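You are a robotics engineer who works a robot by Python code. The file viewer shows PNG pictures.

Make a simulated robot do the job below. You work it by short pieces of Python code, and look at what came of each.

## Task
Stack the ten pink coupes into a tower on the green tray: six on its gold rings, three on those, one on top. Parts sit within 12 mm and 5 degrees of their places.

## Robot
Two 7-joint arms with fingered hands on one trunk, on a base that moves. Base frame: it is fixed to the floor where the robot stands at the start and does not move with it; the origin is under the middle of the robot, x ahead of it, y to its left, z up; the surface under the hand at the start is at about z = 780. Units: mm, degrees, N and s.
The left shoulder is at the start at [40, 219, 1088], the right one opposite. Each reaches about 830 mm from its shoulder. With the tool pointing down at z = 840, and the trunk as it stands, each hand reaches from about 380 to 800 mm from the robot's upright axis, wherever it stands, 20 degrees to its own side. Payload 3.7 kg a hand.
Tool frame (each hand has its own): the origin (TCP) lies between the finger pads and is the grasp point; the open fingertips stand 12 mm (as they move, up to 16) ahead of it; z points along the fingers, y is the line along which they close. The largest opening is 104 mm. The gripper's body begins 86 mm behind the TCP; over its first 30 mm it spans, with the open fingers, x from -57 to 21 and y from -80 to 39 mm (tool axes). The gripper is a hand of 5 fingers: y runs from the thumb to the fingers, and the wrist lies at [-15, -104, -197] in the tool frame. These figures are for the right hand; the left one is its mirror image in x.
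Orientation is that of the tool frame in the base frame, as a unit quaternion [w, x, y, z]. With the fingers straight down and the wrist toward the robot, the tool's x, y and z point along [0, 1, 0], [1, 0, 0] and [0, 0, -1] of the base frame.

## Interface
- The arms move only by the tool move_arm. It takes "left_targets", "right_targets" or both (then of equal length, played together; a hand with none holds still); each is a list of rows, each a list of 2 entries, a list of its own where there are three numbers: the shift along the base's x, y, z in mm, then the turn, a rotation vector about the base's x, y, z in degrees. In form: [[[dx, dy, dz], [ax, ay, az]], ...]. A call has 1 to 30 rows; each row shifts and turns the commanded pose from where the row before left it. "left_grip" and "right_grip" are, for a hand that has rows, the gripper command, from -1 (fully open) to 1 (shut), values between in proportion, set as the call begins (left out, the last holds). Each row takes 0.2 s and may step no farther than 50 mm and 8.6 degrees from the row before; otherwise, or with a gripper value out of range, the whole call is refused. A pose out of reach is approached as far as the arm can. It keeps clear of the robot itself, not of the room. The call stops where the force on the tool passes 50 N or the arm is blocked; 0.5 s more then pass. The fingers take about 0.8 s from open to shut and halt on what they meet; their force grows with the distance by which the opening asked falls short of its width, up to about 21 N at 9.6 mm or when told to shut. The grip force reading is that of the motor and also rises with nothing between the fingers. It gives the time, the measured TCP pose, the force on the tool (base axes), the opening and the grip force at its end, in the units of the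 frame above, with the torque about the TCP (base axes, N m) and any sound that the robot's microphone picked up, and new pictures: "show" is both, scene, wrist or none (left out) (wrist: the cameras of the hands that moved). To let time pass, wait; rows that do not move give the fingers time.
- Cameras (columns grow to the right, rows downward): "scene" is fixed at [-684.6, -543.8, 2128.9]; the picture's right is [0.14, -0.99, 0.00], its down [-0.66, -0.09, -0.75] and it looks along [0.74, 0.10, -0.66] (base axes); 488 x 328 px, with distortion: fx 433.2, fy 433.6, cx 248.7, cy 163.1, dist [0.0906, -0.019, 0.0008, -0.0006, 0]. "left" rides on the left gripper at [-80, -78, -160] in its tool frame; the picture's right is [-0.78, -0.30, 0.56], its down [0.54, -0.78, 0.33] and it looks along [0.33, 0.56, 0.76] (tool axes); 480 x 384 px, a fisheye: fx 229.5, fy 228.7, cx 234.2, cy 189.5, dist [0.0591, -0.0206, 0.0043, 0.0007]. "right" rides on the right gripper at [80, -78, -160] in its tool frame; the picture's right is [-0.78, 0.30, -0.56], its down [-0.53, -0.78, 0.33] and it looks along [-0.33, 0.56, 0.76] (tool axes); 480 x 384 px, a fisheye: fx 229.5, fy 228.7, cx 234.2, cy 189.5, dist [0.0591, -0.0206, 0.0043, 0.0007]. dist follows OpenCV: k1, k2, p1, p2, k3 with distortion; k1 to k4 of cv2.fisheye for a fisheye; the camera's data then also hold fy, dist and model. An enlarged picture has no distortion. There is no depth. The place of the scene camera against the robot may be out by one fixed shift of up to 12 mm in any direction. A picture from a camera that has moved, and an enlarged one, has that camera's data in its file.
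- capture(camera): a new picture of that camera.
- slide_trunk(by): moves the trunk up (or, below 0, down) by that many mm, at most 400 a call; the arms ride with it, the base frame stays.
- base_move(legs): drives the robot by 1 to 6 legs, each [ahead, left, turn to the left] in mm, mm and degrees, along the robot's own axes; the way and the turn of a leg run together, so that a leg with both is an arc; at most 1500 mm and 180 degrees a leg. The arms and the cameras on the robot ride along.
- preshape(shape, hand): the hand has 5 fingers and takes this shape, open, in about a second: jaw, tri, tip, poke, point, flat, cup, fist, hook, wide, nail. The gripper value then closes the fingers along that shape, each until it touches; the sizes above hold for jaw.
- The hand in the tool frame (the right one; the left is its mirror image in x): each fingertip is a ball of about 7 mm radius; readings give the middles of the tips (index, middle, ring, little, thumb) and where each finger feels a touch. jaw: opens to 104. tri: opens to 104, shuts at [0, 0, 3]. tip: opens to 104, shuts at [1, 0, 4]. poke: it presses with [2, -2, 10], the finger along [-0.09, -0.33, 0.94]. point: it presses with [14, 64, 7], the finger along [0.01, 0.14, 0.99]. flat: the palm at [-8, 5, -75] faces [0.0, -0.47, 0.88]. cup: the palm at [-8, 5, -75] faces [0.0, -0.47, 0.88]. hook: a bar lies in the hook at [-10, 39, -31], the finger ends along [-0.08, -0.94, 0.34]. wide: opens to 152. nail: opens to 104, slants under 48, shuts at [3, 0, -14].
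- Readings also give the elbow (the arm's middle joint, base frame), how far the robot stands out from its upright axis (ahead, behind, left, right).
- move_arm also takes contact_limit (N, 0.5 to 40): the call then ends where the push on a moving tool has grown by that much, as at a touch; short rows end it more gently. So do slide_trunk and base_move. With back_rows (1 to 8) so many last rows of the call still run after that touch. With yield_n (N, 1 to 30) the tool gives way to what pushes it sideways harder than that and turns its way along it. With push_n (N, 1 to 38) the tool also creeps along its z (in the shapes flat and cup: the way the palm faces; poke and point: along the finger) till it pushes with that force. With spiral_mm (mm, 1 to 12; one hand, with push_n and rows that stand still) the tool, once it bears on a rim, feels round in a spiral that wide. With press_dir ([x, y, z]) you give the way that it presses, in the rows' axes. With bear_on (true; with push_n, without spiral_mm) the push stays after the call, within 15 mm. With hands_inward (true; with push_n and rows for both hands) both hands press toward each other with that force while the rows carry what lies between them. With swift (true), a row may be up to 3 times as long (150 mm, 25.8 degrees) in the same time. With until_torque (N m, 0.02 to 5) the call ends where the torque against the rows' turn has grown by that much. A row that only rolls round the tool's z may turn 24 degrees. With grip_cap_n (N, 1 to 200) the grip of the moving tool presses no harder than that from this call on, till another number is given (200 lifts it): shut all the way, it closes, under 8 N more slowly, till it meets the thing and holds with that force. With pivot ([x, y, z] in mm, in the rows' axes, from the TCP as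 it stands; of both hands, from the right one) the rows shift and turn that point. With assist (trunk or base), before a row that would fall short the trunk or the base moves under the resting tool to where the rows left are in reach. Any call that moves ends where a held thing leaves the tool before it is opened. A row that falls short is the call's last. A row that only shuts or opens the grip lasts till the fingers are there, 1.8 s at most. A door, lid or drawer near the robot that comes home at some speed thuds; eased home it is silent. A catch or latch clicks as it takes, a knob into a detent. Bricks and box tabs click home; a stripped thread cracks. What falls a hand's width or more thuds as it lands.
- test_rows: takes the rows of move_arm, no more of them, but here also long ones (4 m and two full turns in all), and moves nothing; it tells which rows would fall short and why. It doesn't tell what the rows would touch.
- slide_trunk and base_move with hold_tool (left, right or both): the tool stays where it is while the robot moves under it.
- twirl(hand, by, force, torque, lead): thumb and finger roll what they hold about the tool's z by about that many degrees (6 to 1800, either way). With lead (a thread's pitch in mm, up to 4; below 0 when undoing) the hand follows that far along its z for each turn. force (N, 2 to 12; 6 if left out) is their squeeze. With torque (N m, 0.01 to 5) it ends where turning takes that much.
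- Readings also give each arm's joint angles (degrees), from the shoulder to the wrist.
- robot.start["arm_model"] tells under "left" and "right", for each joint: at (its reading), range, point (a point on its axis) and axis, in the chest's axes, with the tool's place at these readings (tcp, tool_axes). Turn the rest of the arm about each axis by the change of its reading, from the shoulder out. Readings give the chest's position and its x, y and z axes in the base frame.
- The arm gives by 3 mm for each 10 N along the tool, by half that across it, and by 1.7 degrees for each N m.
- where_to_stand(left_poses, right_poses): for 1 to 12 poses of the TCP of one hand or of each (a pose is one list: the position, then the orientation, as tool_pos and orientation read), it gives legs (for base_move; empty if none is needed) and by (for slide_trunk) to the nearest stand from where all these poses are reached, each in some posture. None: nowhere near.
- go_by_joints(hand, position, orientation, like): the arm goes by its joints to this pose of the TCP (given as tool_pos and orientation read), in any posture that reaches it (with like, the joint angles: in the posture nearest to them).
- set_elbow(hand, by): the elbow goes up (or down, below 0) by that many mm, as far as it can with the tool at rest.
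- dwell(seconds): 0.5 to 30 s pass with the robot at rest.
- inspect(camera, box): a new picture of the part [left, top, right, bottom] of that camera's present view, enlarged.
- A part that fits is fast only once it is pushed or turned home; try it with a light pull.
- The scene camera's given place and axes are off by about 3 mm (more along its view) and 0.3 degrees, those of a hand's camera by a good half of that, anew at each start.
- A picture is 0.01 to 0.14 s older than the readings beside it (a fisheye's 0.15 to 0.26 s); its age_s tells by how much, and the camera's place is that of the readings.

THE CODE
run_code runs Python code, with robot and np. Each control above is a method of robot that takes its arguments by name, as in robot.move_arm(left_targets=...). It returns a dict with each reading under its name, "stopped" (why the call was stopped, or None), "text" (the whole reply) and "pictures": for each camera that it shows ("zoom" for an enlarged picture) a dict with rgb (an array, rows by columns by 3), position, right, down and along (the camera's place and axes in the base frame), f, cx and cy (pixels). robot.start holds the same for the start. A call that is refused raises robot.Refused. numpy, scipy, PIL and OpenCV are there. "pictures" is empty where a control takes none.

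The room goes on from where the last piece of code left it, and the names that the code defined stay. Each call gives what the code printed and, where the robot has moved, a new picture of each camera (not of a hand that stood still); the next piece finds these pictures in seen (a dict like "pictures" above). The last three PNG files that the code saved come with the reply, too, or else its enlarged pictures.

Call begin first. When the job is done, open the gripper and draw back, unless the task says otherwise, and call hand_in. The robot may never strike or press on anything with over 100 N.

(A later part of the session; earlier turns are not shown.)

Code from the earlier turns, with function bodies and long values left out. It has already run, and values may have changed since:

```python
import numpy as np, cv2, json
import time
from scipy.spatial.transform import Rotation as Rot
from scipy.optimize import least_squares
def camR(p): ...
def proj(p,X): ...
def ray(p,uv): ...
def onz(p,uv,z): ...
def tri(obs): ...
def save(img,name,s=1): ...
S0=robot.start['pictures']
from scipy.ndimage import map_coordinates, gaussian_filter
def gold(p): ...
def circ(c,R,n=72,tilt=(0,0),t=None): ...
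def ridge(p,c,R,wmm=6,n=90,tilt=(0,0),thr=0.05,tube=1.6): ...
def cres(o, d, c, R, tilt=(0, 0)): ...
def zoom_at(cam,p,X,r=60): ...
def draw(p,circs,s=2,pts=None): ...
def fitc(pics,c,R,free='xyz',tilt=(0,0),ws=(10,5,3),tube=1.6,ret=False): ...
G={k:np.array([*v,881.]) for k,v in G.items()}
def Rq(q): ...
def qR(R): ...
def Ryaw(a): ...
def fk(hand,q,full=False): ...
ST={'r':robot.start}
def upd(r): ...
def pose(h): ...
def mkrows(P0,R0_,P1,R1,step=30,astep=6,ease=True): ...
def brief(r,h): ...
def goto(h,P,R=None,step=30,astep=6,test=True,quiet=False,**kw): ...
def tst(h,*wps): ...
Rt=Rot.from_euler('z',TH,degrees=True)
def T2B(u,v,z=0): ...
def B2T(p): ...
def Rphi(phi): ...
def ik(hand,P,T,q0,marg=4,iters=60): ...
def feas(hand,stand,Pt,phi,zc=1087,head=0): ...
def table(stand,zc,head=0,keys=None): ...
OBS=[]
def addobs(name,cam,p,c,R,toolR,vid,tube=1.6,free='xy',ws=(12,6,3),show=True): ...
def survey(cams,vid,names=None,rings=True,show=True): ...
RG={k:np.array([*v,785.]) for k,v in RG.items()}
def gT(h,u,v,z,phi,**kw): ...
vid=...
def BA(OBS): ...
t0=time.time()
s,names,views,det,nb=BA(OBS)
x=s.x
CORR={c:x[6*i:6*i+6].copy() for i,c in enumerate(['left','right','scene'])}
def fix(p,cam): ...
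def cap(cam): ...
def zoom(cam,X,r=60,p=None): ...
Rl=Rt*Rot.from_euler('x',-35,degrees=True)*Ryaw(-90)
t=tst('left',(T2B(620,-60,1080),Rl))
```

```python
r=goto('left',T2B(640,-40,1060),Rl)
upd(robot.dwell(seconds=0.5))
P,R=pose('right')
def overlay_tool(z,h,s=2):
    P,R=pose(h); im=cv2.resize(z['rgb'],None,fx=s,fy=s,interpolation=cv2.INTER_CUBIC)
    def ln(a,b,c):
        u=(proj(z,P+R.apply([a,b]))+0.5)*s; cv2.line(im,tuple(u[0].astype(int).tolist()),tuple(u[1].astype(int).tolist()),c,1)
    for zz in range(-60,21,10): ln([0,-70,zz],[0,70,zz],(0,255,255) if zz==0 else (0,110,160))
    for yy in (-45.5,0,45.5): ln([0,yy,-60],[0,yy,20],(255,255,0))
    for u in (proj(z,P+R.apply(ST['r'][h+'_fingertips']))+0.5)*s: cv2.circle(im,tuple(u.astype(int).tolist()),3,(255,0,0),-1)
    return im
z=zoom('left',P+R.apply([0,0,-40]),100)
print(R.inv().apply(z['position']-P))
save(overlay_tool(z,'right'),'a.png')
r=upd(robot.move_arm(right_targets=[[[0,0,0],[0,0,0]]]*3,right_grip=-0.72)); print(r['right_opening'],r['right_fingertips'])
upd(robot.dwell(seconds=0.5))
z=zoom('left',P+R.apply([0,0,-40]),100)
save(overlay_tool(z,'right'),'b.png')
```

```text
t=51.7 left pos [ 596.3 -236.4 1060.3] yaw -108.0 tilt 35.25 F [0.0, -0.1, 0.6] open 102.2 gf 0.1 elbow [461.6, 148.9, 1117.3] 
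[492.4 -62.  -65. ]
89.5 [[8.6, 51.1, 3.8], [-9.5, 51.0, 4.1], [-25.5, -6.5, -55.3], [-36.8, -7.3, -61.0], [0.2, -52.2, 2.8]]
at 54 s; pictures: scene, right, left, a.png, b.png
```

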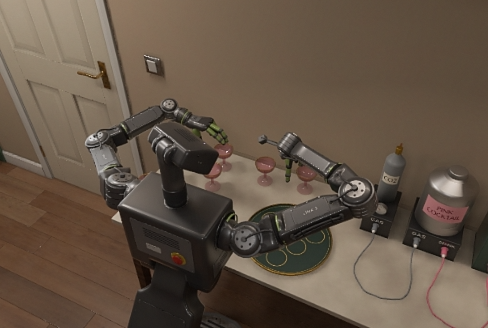

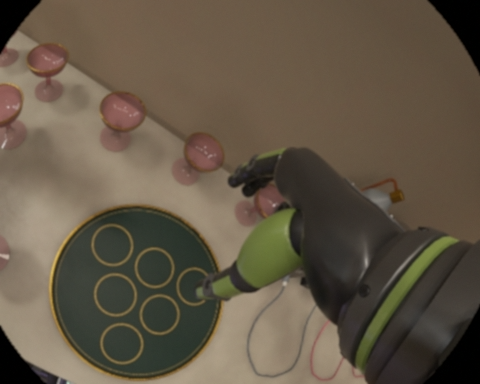

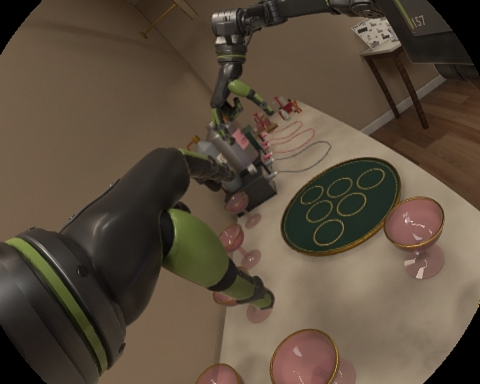

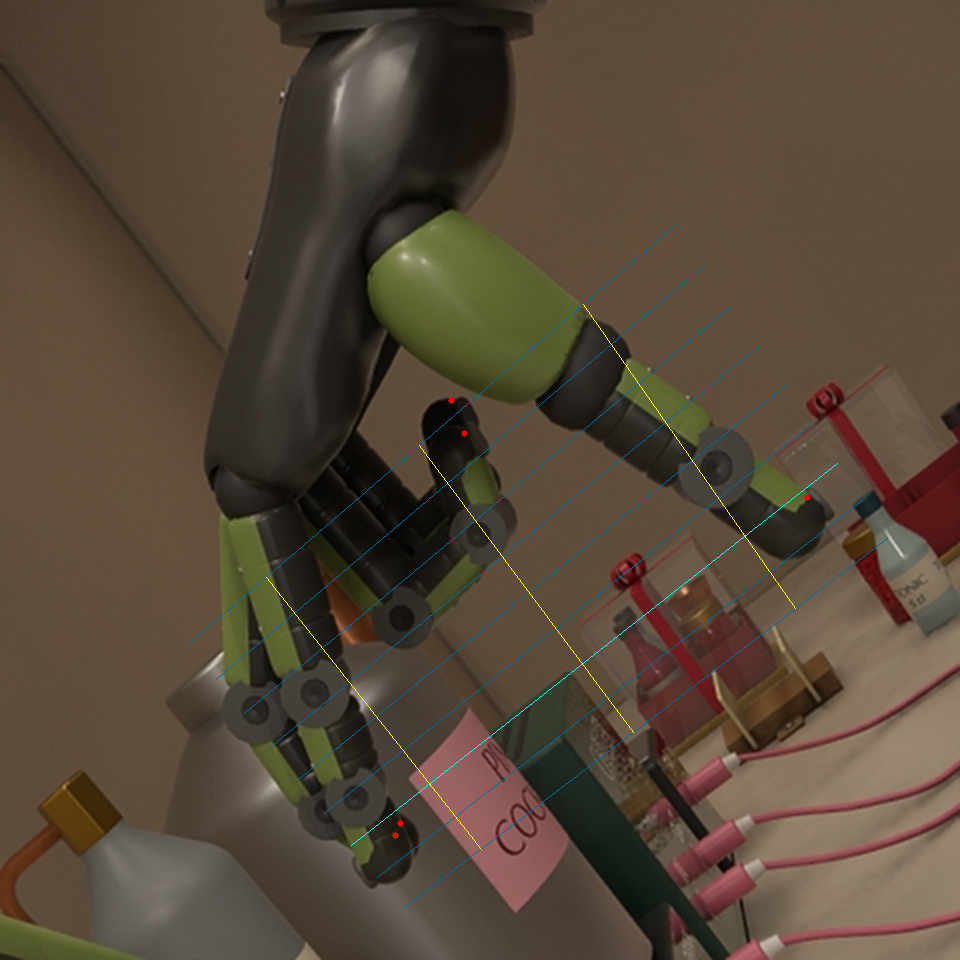

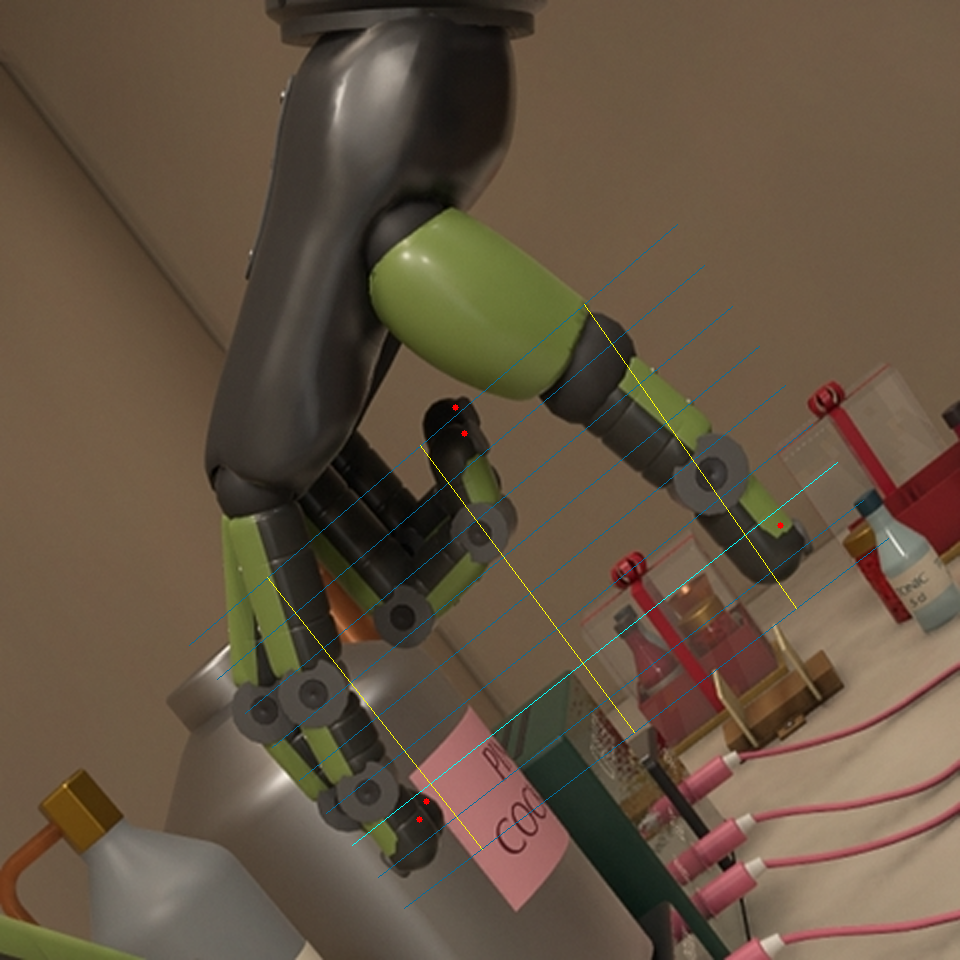

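```python
r=upd(robot.move_arm(right_targets=[[[0,0,0],[0,0,0]]]*2,right_grip=-1))
gT('right',520,-650,1080,-5)
gT('left',560,-60,1040,-90)
GT={k:B2T(v) for k,v in G.items()}; RT={k:B2T(v) for k,v in RG.items()}
def chk(h,uv,zs,phi):
    t=tst(h,*[(T2B(uv[0],uv[1],z),Rphi(phi)) for z in zs]); return t['text'].split('\n'+h+' fingertips')[0][:400]
for k,ph in [('R3',-90),('R4',-90),('R4',-105),('R2',-30),('R6',-90),('R1',-30)]:
    print(k,ph,chk('left',RT[k],[1020,884],ph))
for k,ph in [('B',-90),('A',-60),('D',-30),('E',-45),('G',-30),('F',-15),('F',0),('F',15),('C',-90)]:
    print(k,ph,chk('left',GT[k],[1020,878],ph))
```

```text
t=57.9 right pos [ 293.  -780.6 1076.8] yaw -22.8 tilt 0.11 F [-0.1, 0.2, 0.4] open 101.4 gf 0.1 elbow [-56.5, -732.5, 1112.8] 
t=60.4 left pos [ 513.1 -229.2 1040.1] yaw -108.2 tilt 0.00 F [-0.3, 0.6, 0.9] open 102.2 gf 0.0 elbow [473.0, 143.6, 1178.8] 
R3 -90 every row is in reach
R4 -90 every row is in reach
R4 -105 every row is in reach
R2 -30 every row is in reach
R6 -90 every row is in reach
R1 -30 every row is in reach
B -90 every row is in reach
A -60 every row is in reach
D -30 every row is in reach
E -45 every row is in reach
G -30 every row is in reach
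F -15 every row is in reach
F 0 every row is in reach
F 15 every row is in reach
C -90 every row is in reach
at 60 s; pictures: scene, right, left
```

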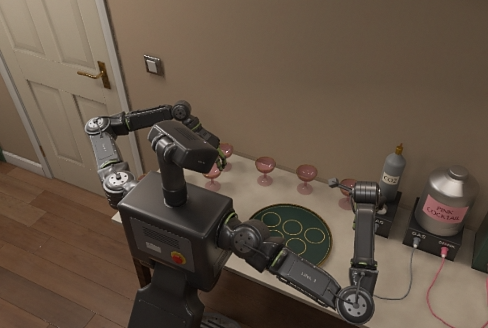

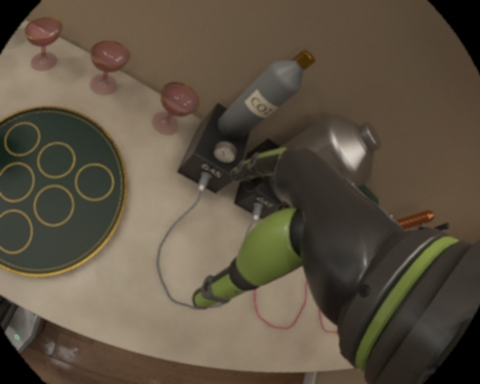

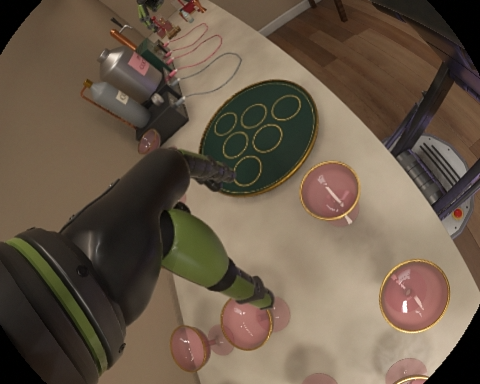

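```python
def settle(): return upd(robot.dwell(seconds=0.5))
def fine(h,P,R,tol=0.6,n=2,**kw):
    for i in range(n):
        P0,Ra=pose(h)
        if np.linalg.norm(P-P0)<tol and (R*Ra.inv()).magnitude()<np.radians(0.5): break
        r=goto(h,P,R,step=10,quiet=True,**kw)
        if r['stopped']: brief(r,h); return r
    return ST['r']
def toolfit(h,c_t,free='xyz',r=68,ws=(8,4,2.5),tilt=(0,0),show=None):
    # rim pose measured by the hand's own camera; returns world fit and tool-frame centre/axis
    P,R=pose(h); c=P+R.apply(c_t)
    z=zoom(h,c,r)
    o=fitc([z],c,44.04,free,ws=ws,tilt=tilt)
    if show: save(draw(z,[o[0]],2),show)
    x=o[0]; ax=Rot.from_rotvec(np.radians([x[4],x[5],0])).apply([0,0,1])
    return dict(w=x,ct=R.inv().apply(x[:3]-P),at=R.inv().apply(ax),info=o[1],z=z)
def hover(h,k,phi,zh=925):
    R=Rphi(phi)
    goto(h,np.r_[G[k][:2],max(pose(h)[0][2],1000)],R)
    goto(h,np.r_[G[k][:2],zh],R,step=20); settle()
    P,Ra=pose(h)
    f=toolfit(h,Ra.inv().apply(G[k]-P),show='a.png')
    print('rim world',f['w'][:3],'map',G[k],'tool',f['ct'],f['info'])
    return f
f=hover('left','B',-90)
```

```text
t=63.0 left pos [ 449.8  -72.4 1040.2] yaw -108.2 tilt 0.00 F [0.3, 0.1, -0.7] open 102.2 gf 0.0 elbow [333.7, 257.4, 1167.0] 
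t=65.1 left pos [449.3 -71.5 925.7] yaw -108.2 tilt 0.00 F [0.7, 0.7, 0.5] open 102.2 gf 0.1 elbow [329.5, 262.4, 1159.9] 
rim world [450.8 -75.8 881.2] map [449.5 -72.2 881.4] tool [-0.   2.9 45.5] {'n': [78], 'mad': 0.05}
at 66 s; pictures: scene, left, a.png
```

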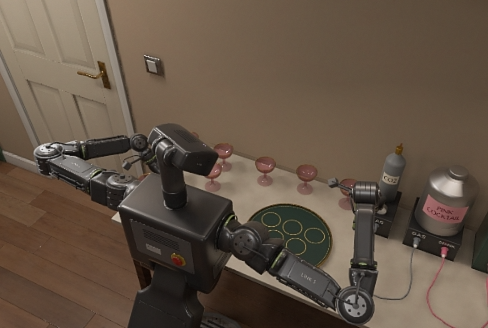

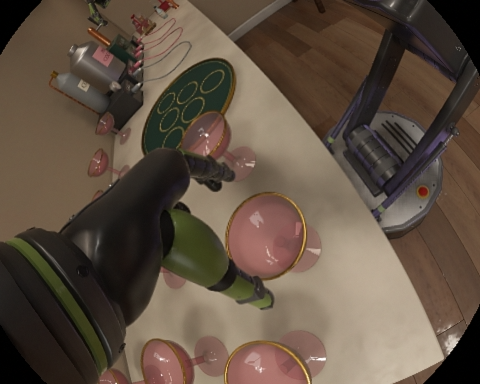

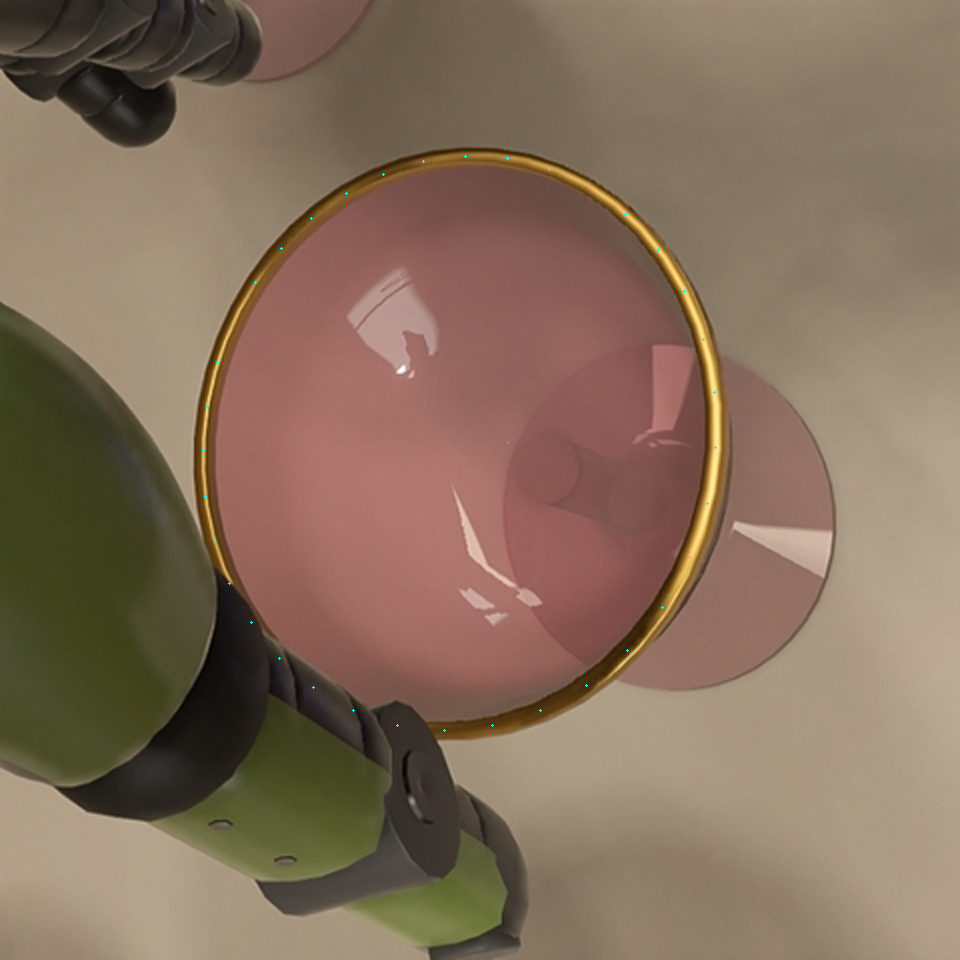

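```python
print(ST['r']['text'])
P,R=pose('left')
p=robot.capture(camera='left')['pictures']['left']
print('cam in tool',R.inv().apply(p['position']-P),np.round(R.inv().apply(camR(p)),3).tolist())
z=f['z']; print('zoom cam in tool',R.inv().apply(z['position']-P))
tips=np.array(ST['r']['left_fingertips'])
ims=[]
for i in (0,4):
    c=P+R.apply(tips[i]); z=zoom('left',c,22)
    im=cv2.resize(z['rgb'],None,fx=1,fy=1)
    for j in ((0,1) if i==0 else (4,)):
        c=P+R.apply(tips[j]); v=c-z['position']; v/=np.linalg.norm(v); a_=np.cross(v,[0,0,1]); a_/=np.linalg.norm(a_); b_=np.cross(v,a_)
        t=np.linspace(0,6.28,30)
        for u in proj(z,c+7*(np.cos(t)[:,None]*a_+np.sin(t)[:,None]*b_)): cv2.circle(im,tuple(np.round(u).astype(int).tolist()),1,(0,255,255),-1)
    ims.append(im)
save(np.hstack(ims),'a.png',1.3)
for k in 'ABC':
    z=zoom('left',G[k],62); o=fitc([z],G[k],44.04,'xyz'); print(k,o and (o[0][:3]-G[k],o[1]))
```

```text
t: 65.6
left_tool_pos: [451.7, -73.0, 926.7]
left_orientation: [0.0, 0.987, -0.158, 0.0]
left_ft_force: [-1.2, -0.3, 0.5]
left_mean force: [0.0, -0.1, 0.0]
left_ft_torque: [-0.01, -0.02, 0.01]
left_opening: 102.2
left_gripper_force: 0.1
left_shape: tri
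left_fingertips: [[-8.7, 57.5, 3.3], [9.2, 59.5, 4.1], [24.2, -7.3, -54.8], [36.3, -8.1, -62.3], [-0.1, -59.7, 1.9]]
left_joint angles: [73.2, 88.2, -81.9, 128.9, 115.5, -61.3, -59.1]
left_elbow: [329.5, 262.4, 1159.9]
right_tool_pos: [291.8, -779.0, 1078.5]
right_orientation: [0.0, 0.833, 0.553, 0.002]
right_ft_force: [0.0, 0.5, 0.4]
right_mean force: [0.01, 0.06, -0.09]
right_ft_torque: [-0.01, 0.0, -0.01]
right_opening: 101.4
right_gripper_force: 0.0
right_shape: tri
right_fingertips: [[8.8, 57.7, 3.1], [-9.2, 58.8, 4.0], [-25.5, -6.5, -55.3], [-36.8, -7.3, -61.0], [0.2, -59.9, 2.5]]
right_joint angles: [143.5, 104.3, -110.3, 118.6, -98.3, 89.0, -160.8]
right_elbow: [-53.9, -733.7, 1112.4]
trunk travel left (down, up): [-401.0, 70.0]
robot x, y, heading: [100.9, -226.9, -18.1]
stands out: [427.0, 344.0, 602.0, 593.0]
chest position: [100.1, -227.5, 1164.0]
chest axes: [[0.9517, -0.3072, -0.0001], [0.3072, 0.9517, 0.0004], [0.0, -0.0004, 1.0]]
cam in tool [ -79.5  -77.7 -158.7] [[-0.776, -0.294, 0.557], [0.534, -0.778, 0.332], [0.336, 0.556, 0.761]]
zoom cam in tool [ -78.7  -77.9 -157.7]
A (array([ 1.7, -3.3, -0.3]), {'n': [60], 'mad': 0.16})
B (array([ 1.3, -3.6, -0.3]), {'n': [79], 'mad': 0.06})
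C (array([ 1.8, -0.6,  1.1]), {'n': [64], 'mad': 0.06})
at 66 s; pictures: a.png
```

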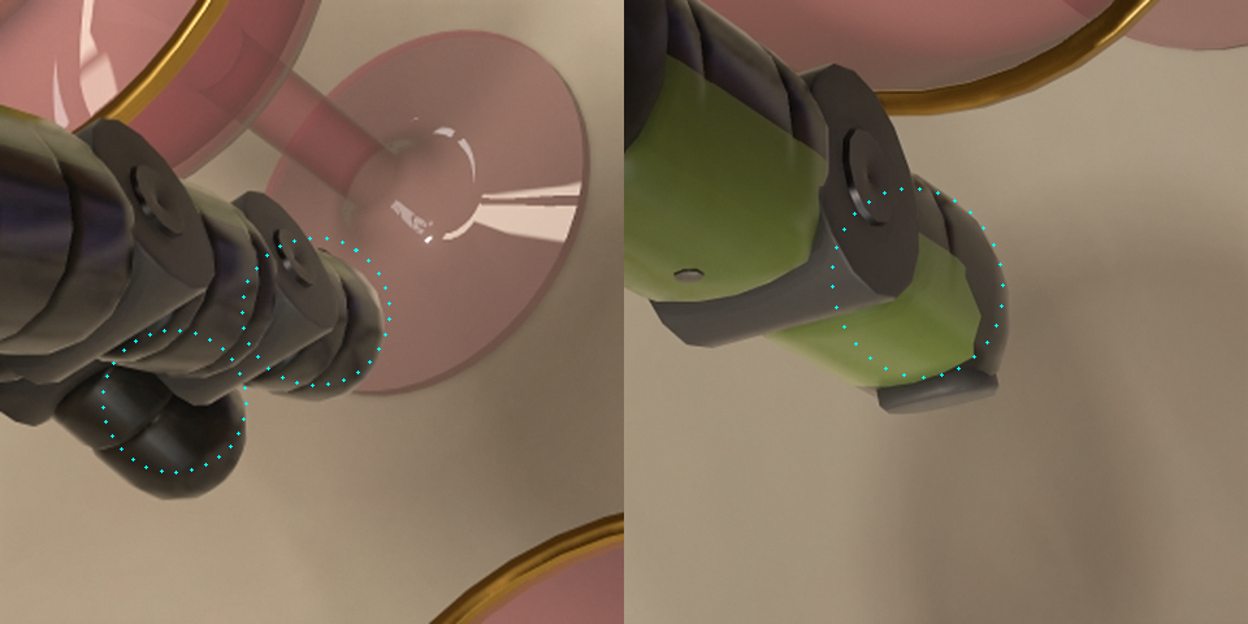

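```python
def rel(h,d,rv=(0,0,0),step=8,quiet=True,hold=0,**kw):
    d=np.array(d,float); rv=np.array(rv,float)
    n=int(max(1,np.ceil(max(np.linalg.norm(d)/step,np.linalg.norm(rv)/3))))
    rows=[[(d/n).tolist(),(rv/n).tolist()]]*n+[[[0,0,0],[0,0,0]]]*hold
    r=upd(robot.move_arm(**{h+'_targets':rows},**kw))
    if not quiet or r['stopped']: brief(r,h)
    return r
GRIPC={'left':np.array([0,-0.5,-1.5]),'right':np.array([0,-0.5,-1.5])}
def lower_on(h,f):
    R=pose(h)[1]
    rel(h,R.apply(f['ct']-(GRIPC[h]+[0,0,21])),contact_limit=4); settle()
    f=toolfit(h,GRIPC[h]+[0,0,21]); print('at 21:',f['ct'],f['info'])
    e=f['ct']-GRIPC[h]
    if np.hypot(e[0],e[1])>0.7: rel(h,R.apply([e[0],e[1],0]))
    r=rel(h,[0,0,-e[2]],step=4,contact_limit=3); settle()
    f=toolfit(h,GRIPC[h],show='a.png'); print('at grip:',f['ct'],f['info'],'stop',r['stopped'],ST['r'][h+'_mean force'])
    return f,r
f,r=lower_on('left',f)
```

```text
at 21: [ 2.6 -0.  15.4] {'n': [60], 'mad': 0.07}
at grip: [-1.7 -2.8  1.2] {'n': [57], 'mad': 0.07} stop None [0.22, 0.21, -0.35]
at 70 s; pictures: scene, left, a.png
```

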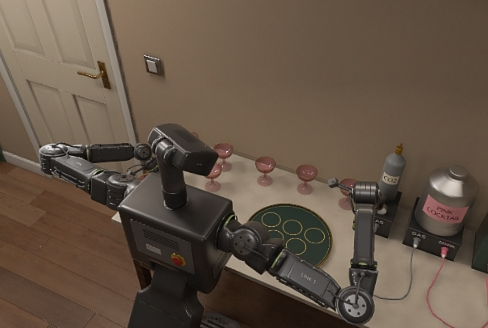

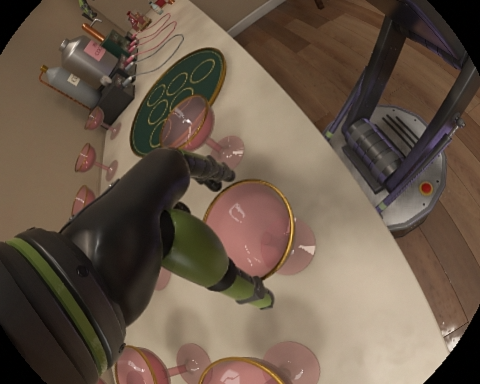

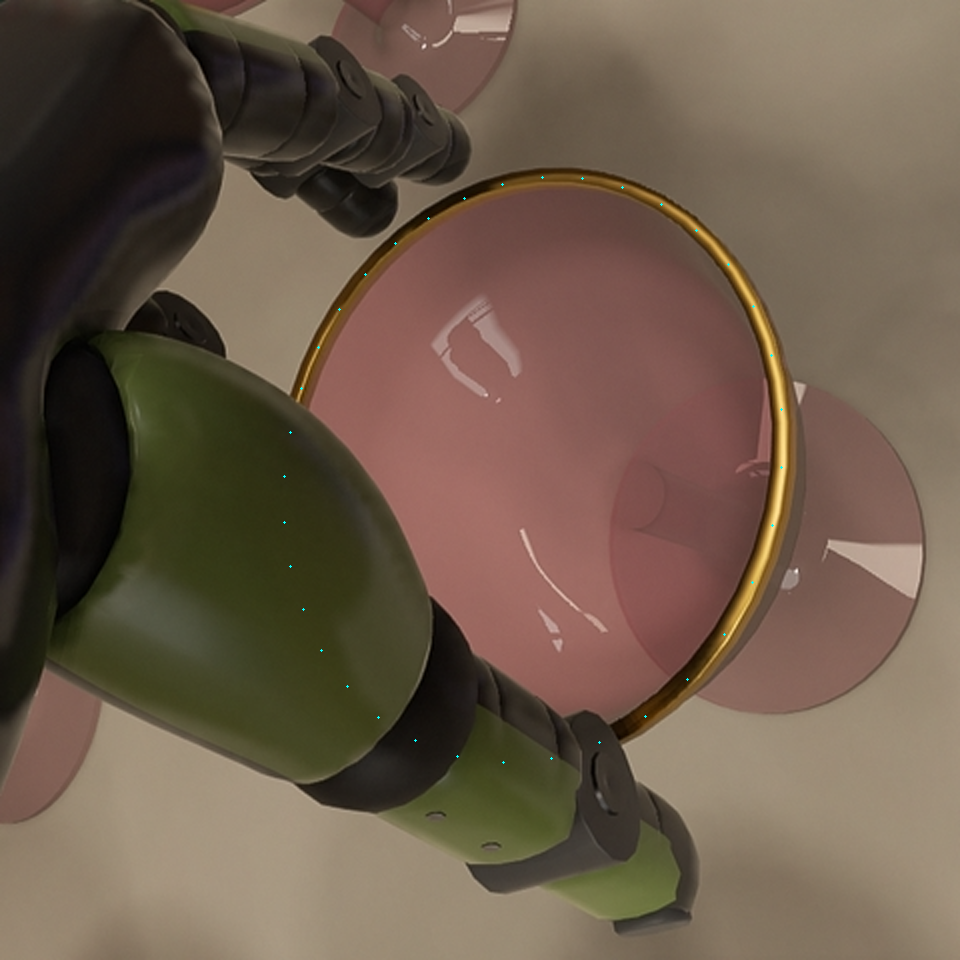

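```python
def camintool(h):
    P,R=pose(h); p=robot.capture(camera=h)['pictures'][h]
    return R.inv().apply(p['position']-P),R.inv().apply(camR(p)),p
for i in range(3):
    r=settle()
    for h in ('left','right'):
        a_,b_,p=camintool(h); print(h,r[h+'_tool_pos'],r[h+'_orientation'],'cam',p['position'],'in tool',a_,np.round(b_,3).tolist())
for h in ('left','right'):
    P=np.array(robot.start[h+'_tool_pos']); R=Rq(robot.start[h+'_orientation']); p=S0[h]
    print('start',h,R.inv().apply(p['position']-P),np.round(R.inv().apply(camR(p)),3).tolist())
print(f['w'])
```

```text
left [452.3, -77.7, 883.2] [0.0, 0.987, -0.158, 0.0] cam [ 401.3   21.6 1041.2] in tool [ -79.4  -78.4 -158. ] [[-0.776, -0.295, 0.558], [0.535, -0.777, 0.332], [0.335, 0.556, 0.76]]
right [291.8, -779.1, 1078.5] [0.0, 0.833, 0.553, 0.002] cam [ 250.8 -676.1 1237.8] in tool [  79.5  -77.4 -159.2] [[-0.775, 0.297, -0.558], [-0.536, -0.777, 0.33], [-0.335, 0.555, 0.761]]
left [452.3, -77.6, 883.2] [0.0, 0.987, -0.158, 0.001] cam [ 401.3   21.6 1041.3] in tool [ -79.1  -78.4 -158.2] [[-0.777, -0.295, 0.556], [0.534, -0.777, 0.334], [0.334, 0.556, 0.761]]
right [291.8, -779.1, 1078.5] [0.0, 0.833, 0.553, 0.002] cam [ 250.8 -676.1 1237.8] in tool [  79.5  -77.4 -159.2] [[-0.775, 0.297, -0.558], [-0.536, -0.777, 0.33], [-0.335, 0.555, 0.761]]
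left [452.3, -77.6, 883.2] [0.0, 0.987, -0.158, 0.0] cam [ 401.3   21.6 1041.2] in tool [ -79.4  -78.3 -158. ] [[-0.776, -0.295, 0.558], [0.535, -0.777, 0.332], [0.335, 0.556, 0.76]]
right [291.8, -779.1, 1078.5] [0.0, 0.833, 0.553, 0.002] cam [ 250.8 -676.1 1237.8] in tool [  79.5  -77.4 -159.2] [[-0.775, 0.297, -0.558], [-0.536, -0.777, 0.33], [-0.335, 0.555, 0.761]]
start left [ -80.2  -77.  -160.8] [[-0.775, -0.295, 0.559], [0.536, -0.776, 0.333], [0.336, 0.558, 0.759]]
start right [  80.7  -77.5 -160.8] [[-0.776, 0.297, -0.556], [-0.536, -0.776, 0.332], [-0.333, 0.556, 0.762]]
[451.5 -74.6 881.9  44.    0.    0. ]
at 71 s; pictures: scene
```

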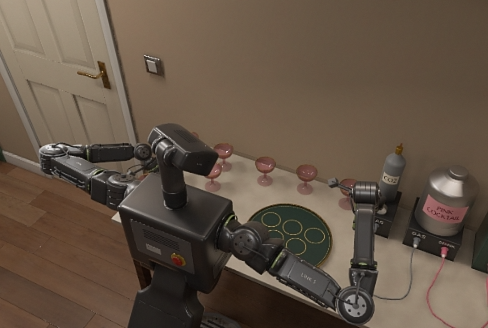

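```python
def ortho(M):
    U,_,Vt=np.linalg.svd(np.array(M,float)); return U@Vt
MNT={'left':(np.array([-80,-78,-160.]),ortho([[-0.776,-0.295,0.558],[0.535,-0.777,0.332],[0.335,0.556,0.760]])),
     'right':(np.array([80,-78,-160.]),ortho([[-0.776,0.295,-0.558],[-0.535,-0.777,0.332],[-0.335,0.556,0.760]]))}
def look(h):
    raw=robot.capture(camera=h)['pictures'][h]
    R=Rot.from_matrix(ortho(camR(raw).T@MNT[h][1])); P=np.array(raw['position'])-R.apply(MNT[h][0])
    return P,R,fix(raw,h)
def toolfit(h,c_t,free='xyz',r=68,ws=(8,4,2.5),tilt=(0,0),show=None):
    P,R,p=look(h); c=P+R.apply(c_t)
    z=zoom(h,c,r,p)
    o=fitc([z],c,44.04,free,ws=ws,tilt=tilt)
    if show: save(draw(z,[o[0]],2),show)
    x=o[0]; ax=Rot.from_rotvec(np.radians([x[4],x[5],0])).apply([0,0,1])
    return dict(w=x,ct=R.inv().apply(x[:3]-P),at=R.inv().apply(ax),info=o[1],z=z,P=P,R=R,p=p)
f=toolfit('left',GRIPC['left']); print(f['ct'],f['P'],f['w'])
e=f['ct']-GRIPC['left']
rel('left',f['R'].apply(e),step=2,contact_limit=3); settle()
f=toolfit('left',GRIPC['left']); print(f['ct'],f['P'],f['w'],pose('left')[0])
f2=toolfit('left',GRIPC['left'],'xyzab'); print(f2['ct'],np.round(f2['w'],2).tolist(),f2['info'])
```

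```text
[-2.4 -2.2 -0.5] [453.  -77.5 881.2] [451.4 -74.6 881.7  44.    0.    0. ]
[ 1.2 -0.6 -1.8] [449.  -76.2 881.1] [450.4 -76.  882.9  44.    0.    0. ] [449.1 -74.7 881.3]
[ 1.3 -0.4 -1.4] [450.42, -76.19, 882.59, 44.04, -0.18, -0.12] {'n': [55], 'mad': 0.06}
at 73 s; pictures: scene, 283_zoom.png, 287_zoom.png, 289_zoom.png
```

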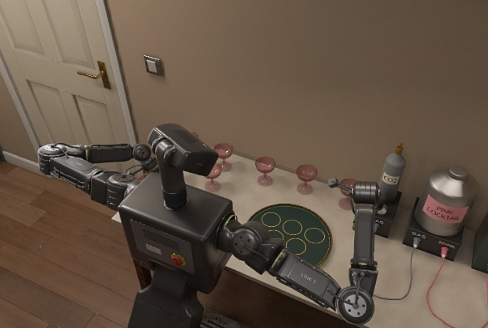

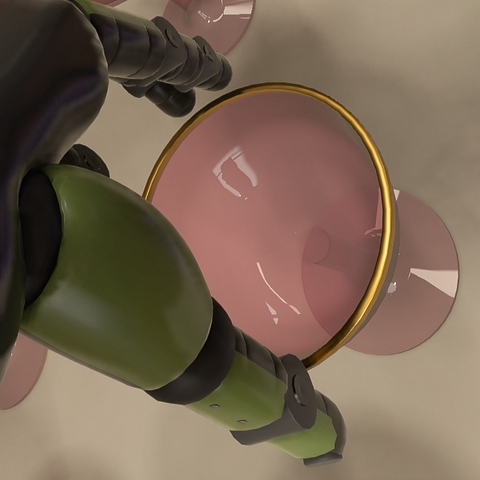

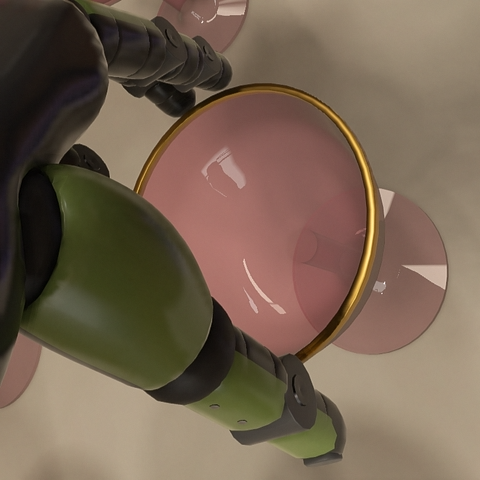

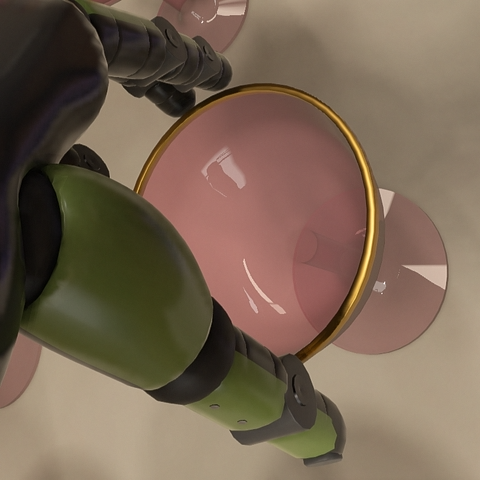

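```python
def grip(h,capn=6):
    r=upd(robot.move_arm(**{h+'_targets':[[[0,0,0],[0,0,0]]]*3,h+'_grip':1},grip_cap_n=capn))
    r=settle()
    print({k:v for k,v in r.items() if k.startswith(h) and any(s in k for s in ('open','force','touch','feel','tips','torque'))})
    return r
r=grip('left'); print(r['text'])
f=toolfit('left',GRIPC['left'],'xyzab',show='a.png'); print(f['ct'],np.round(f['w'],2).tolist(),f['info'])
```

```text
{'left_ft_force': [-0.3, -0.5, 0.4], 'left_mean force': [-0.13, -0.09, -0.1], 'left_ft_torque': [-0.05, 0.0, 0.03], 'left_opening': 80.8, 'left_gripper_force': 6.2, 'left_fingertips': [[-9.3, 48.5, 3.6], [9.5, 48.0, 4.2], [24.1, -7.7, -64.4], [35.6, -8.0, -68.9], [-0.2, -49.5, 2.9]], 'left_touch': [[-8.8, 43.5, -5.0], [8.0, 42.5, 3.8], None, None, [0.4, -44.3, -5.1]]}
t: 75.0
left_tool_pos: [449.1, -74.8, 881.0]
left_orientation: [0.001, 0.987, -0.158, 0.0]
left_ft_force: [-0.3, -0.5, 0.4]
left_mean force: [-0.13, -0.09, -0.1]
left_ft_torque: [-0.05, 0.0, 0.03]
left_opening: 80.8
left_gripper_force: 6.2
left_shape: tri
left_fingertips: [[-9.3, 48.5, 3.6], [9.5, 48.0, 4.2], [24.1, -7.7, -64.4], [35.6, -8.0, -68.9], [-0.2, -49.5, 2.9]]
left_touch: [[-8.8, 43.5, -5.0], [8.0, 42.5, 3.8], -, -, [0.4, -44.3, -5.1]]
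left_joint angles: [67.4, 86.3, -85.6, 127.5, 110.8, -54.5, -62.0]
left_elbow: [341.4, 256.1, 1149.1]
right_tool_pos: [291.8, -779.0, 1078.5]
right_orientation: [0.0, 0.833, 0.553, 0.002]
right_ft_force: [0.2, 0.2, 0.5]
right_mean force: [0.01, 0.36, 0.17]
right_ft_torque: [-0.02, -0.02, -0.02]
right_opening: 101.4
right_gripper_force: 0.1
right_shape: tri
right_fingertips: [[8.8, 57.7, 3.1], [-9.2, 58.8, 4.0], [-25.5, -6.5, -55.3], [-36.8, -7.3, -61.0], [0.2, -59.9, 2.5]]
right_joint angles: [143.5, 104.3, -110.3, 118.6, -98.3, 89.0, -160.8]
right_elbow: [-53.9, -733.7, 1112.4]
trunk travel left (down, up): [-401.0, 70.0]
robot x, y, heading: [100.9, -226.9, -18.1]
stands out: [427.0, 344.0, 600.0, 593.0]
chest position: [100.1, -227.5, 1164.0]
chest axes: [[0.9517, -0.3072, -0.0001], [0.3072, 0.9517, 0.0004], [0.0, -0.0004, 1.0]]
[ 0.9 -0.5 -2.9] [450.13, -75.94, 883.71, 44.04, 0.57, 0.03] {'n': [55], 'mad': 0.07}
at 75 s; pictures: scene, left, a.png
```

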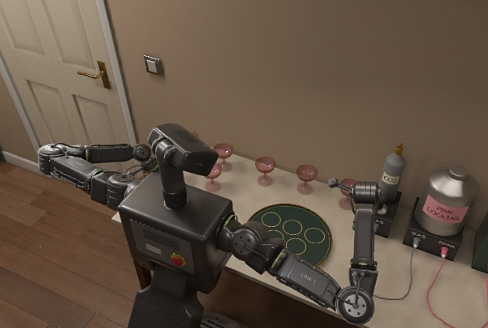

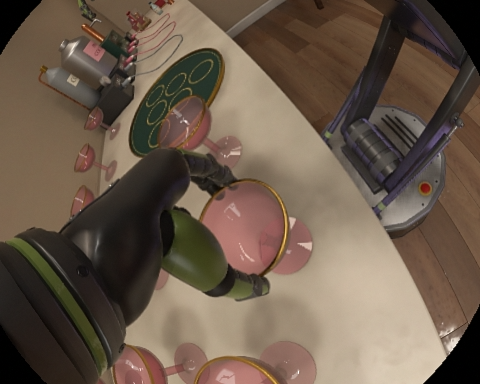

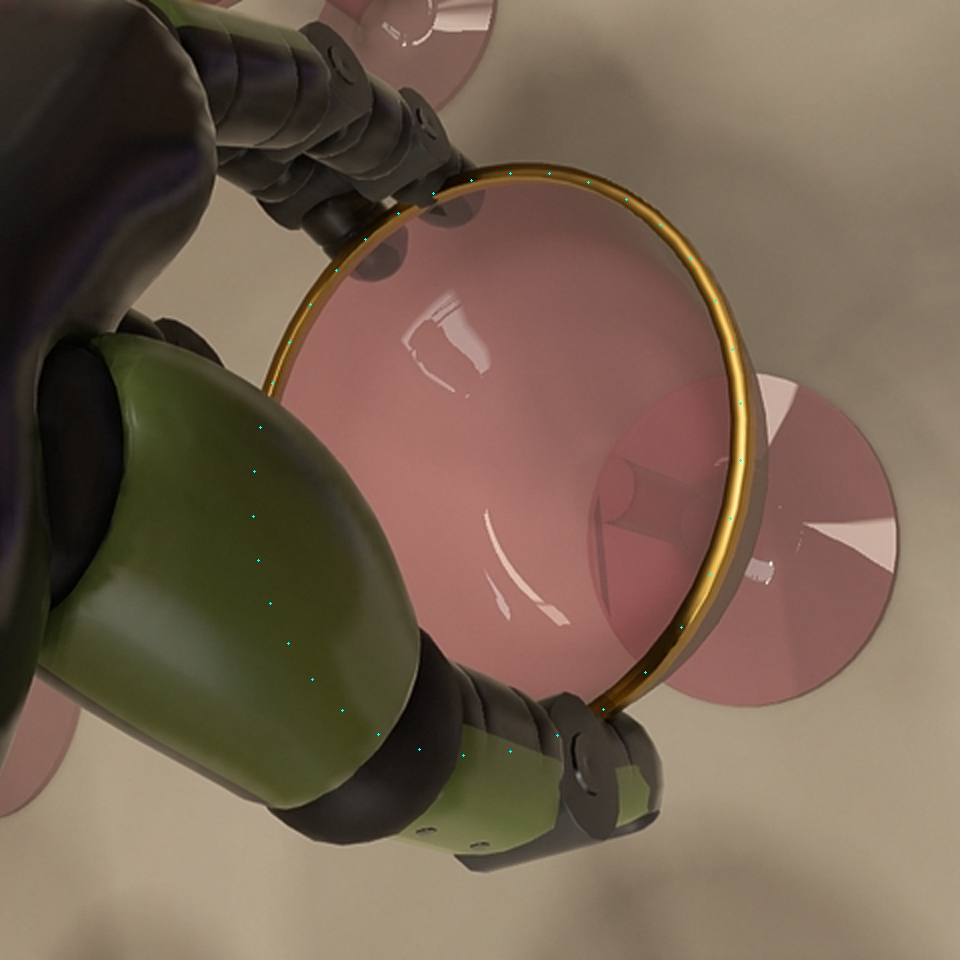

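```python
r=rel('left',[0,0,30],step=6); r=settle()
print({k:v for k,v in r.items() if k.startswith('left') and any(s in k for s in ('open','force','touch','torque'))})
def red(p):
    if '_r' not in p:
        a=p['rgb'].astype(float); p['_r']=gaussian_filter((a[...,0]-a[...,1])/(a.sum(2)+40),0.8)
    return p['_r']
def footedge(p,c,R,tilt=(0,0),wmm=4,n=90,avoid=None,thr=0.015):
    g=red(p); H,W=g.shape; P=circ(c,R,n,tilt); uv=proj(p,P); uo=proj(p,circ(c,R+1,n,tilt)); out=[]
    for i in range(n):
        if avoid is not None:
            # skip points seen through the bowl
            d=ray(p,uv[i])[0]; o=np.array(p['position']); bad=False
            for dz,rr in ((0,49),(-15,48),(-30,40)):
                t=(avoid[2]+dz-o[2])/d[2]
                if np.linalg.norm((o+t*d)[:2]-avoid[:2])<rr: bad=True
            if bad: continue
        nr=uo[i]-uv[i]; sc=np.linalg.norm(nr); nr/=sc
        s=np.arange(-wmm*sc-3,wmm*sc+3,0.25); q=uv[i]+s[:,None]*nr
        if q.min()<1 or q[:,0].max()>W-2 or q[:,1].max()>H-2: continue
        pr=map_coordinates(g,[q[:,1],q[:,0]],order=1); dd=pr[:-12]-pr[12:]; j=np.argmax(dd)
        if dd[j]<thr: continue
        out.append(uv[i]+nr*s[j+6])
    return np.array(out).reshape(-1,2)
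f=toolfit('left',GRIPC['left'],'xyzab'); print(f['ct'],np.round(f['w'],2).tolist(),f['info'])
x=f['w']; Rg=Rot.from_rotvec(np.radians([x[4],x[5],0]))
c=x[:3]+Rg.apply([0,0,-100]); z=zoom('left',c,48,f['p'])
y=np.r_[c,35]
for w in (6,3):
    u=footedge(z,y[:3],y[3],x[4:],w,avoid=x[:3]); d=ray(z,u)
    s=least_squares(lambda v:cres(z['position'],d,[v[0],v[1],y[2]],v[2],x[4:]),[y[0],y[1],y[3]],loss='cauchy',f_scale=0.3); y[[0,1,3]]=s.x
print(len(u),y,y[:3]-c,np.median(np.abs(s.fun)))
im=draw(z,[np.r_[y,x[4:]]]); save(im,'a.png')
# a standing coupe for comparison
zC=zoom('left',G['C']-[0,0,45],85,f['p']); o=fitc([zC],G['C'],44.04,'xyz'); xc=o[0]; y=np.r_[xc[:2],xc[2]-100,35]
for w in (6,3):
    u=footedge(zC,y[:3],y[3],(0,0),w,avoid=xc[:3]); d=ray(zC,u)
    s=least_squares(lambda v:cres(zC['position'],d,[y[0],y[1],v[0]],v[1]),y[2:],loss='cauchy',f_scale=0.3); y[2:]=s.x
print('C',xc,y,len(u),np.median(np.abs(s.fun))); save(draw(zC,[xc,y]),'b.png')
```

```text
{'left_ft_force': [-0.6, -0.5, -0.3], 'left_mean force': [0.24, 0.14, -1.25], 'left_ft_torque': [-0.02, -0.04, 0.01], 'left_opening': 80.9, 'left_gripper_force': 5.6, 'left_touch': [[-8.8, 44.3, -4.5], [8.3, 42.8, 3.1], None, None, [-1.1, -43.5, -4.5]]}
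[ 0.6 -1.2 -3.8] [453.53, -74.36, 915.57, 44.04, 1.19, -0.09] {'n': [54], 'mad': 0.08}
40 [452.4 -72.3 815.6  34.2] [-1.3  0.   0. ] 0.05072125523150817
C [ 424.  -256.2  883.5   44.     0.     0. ] [ 424.  -256.2  781.6   35.6] 65 0.2235725552383485
at 77 s; pictures: scene, left, a.png, b.png
```

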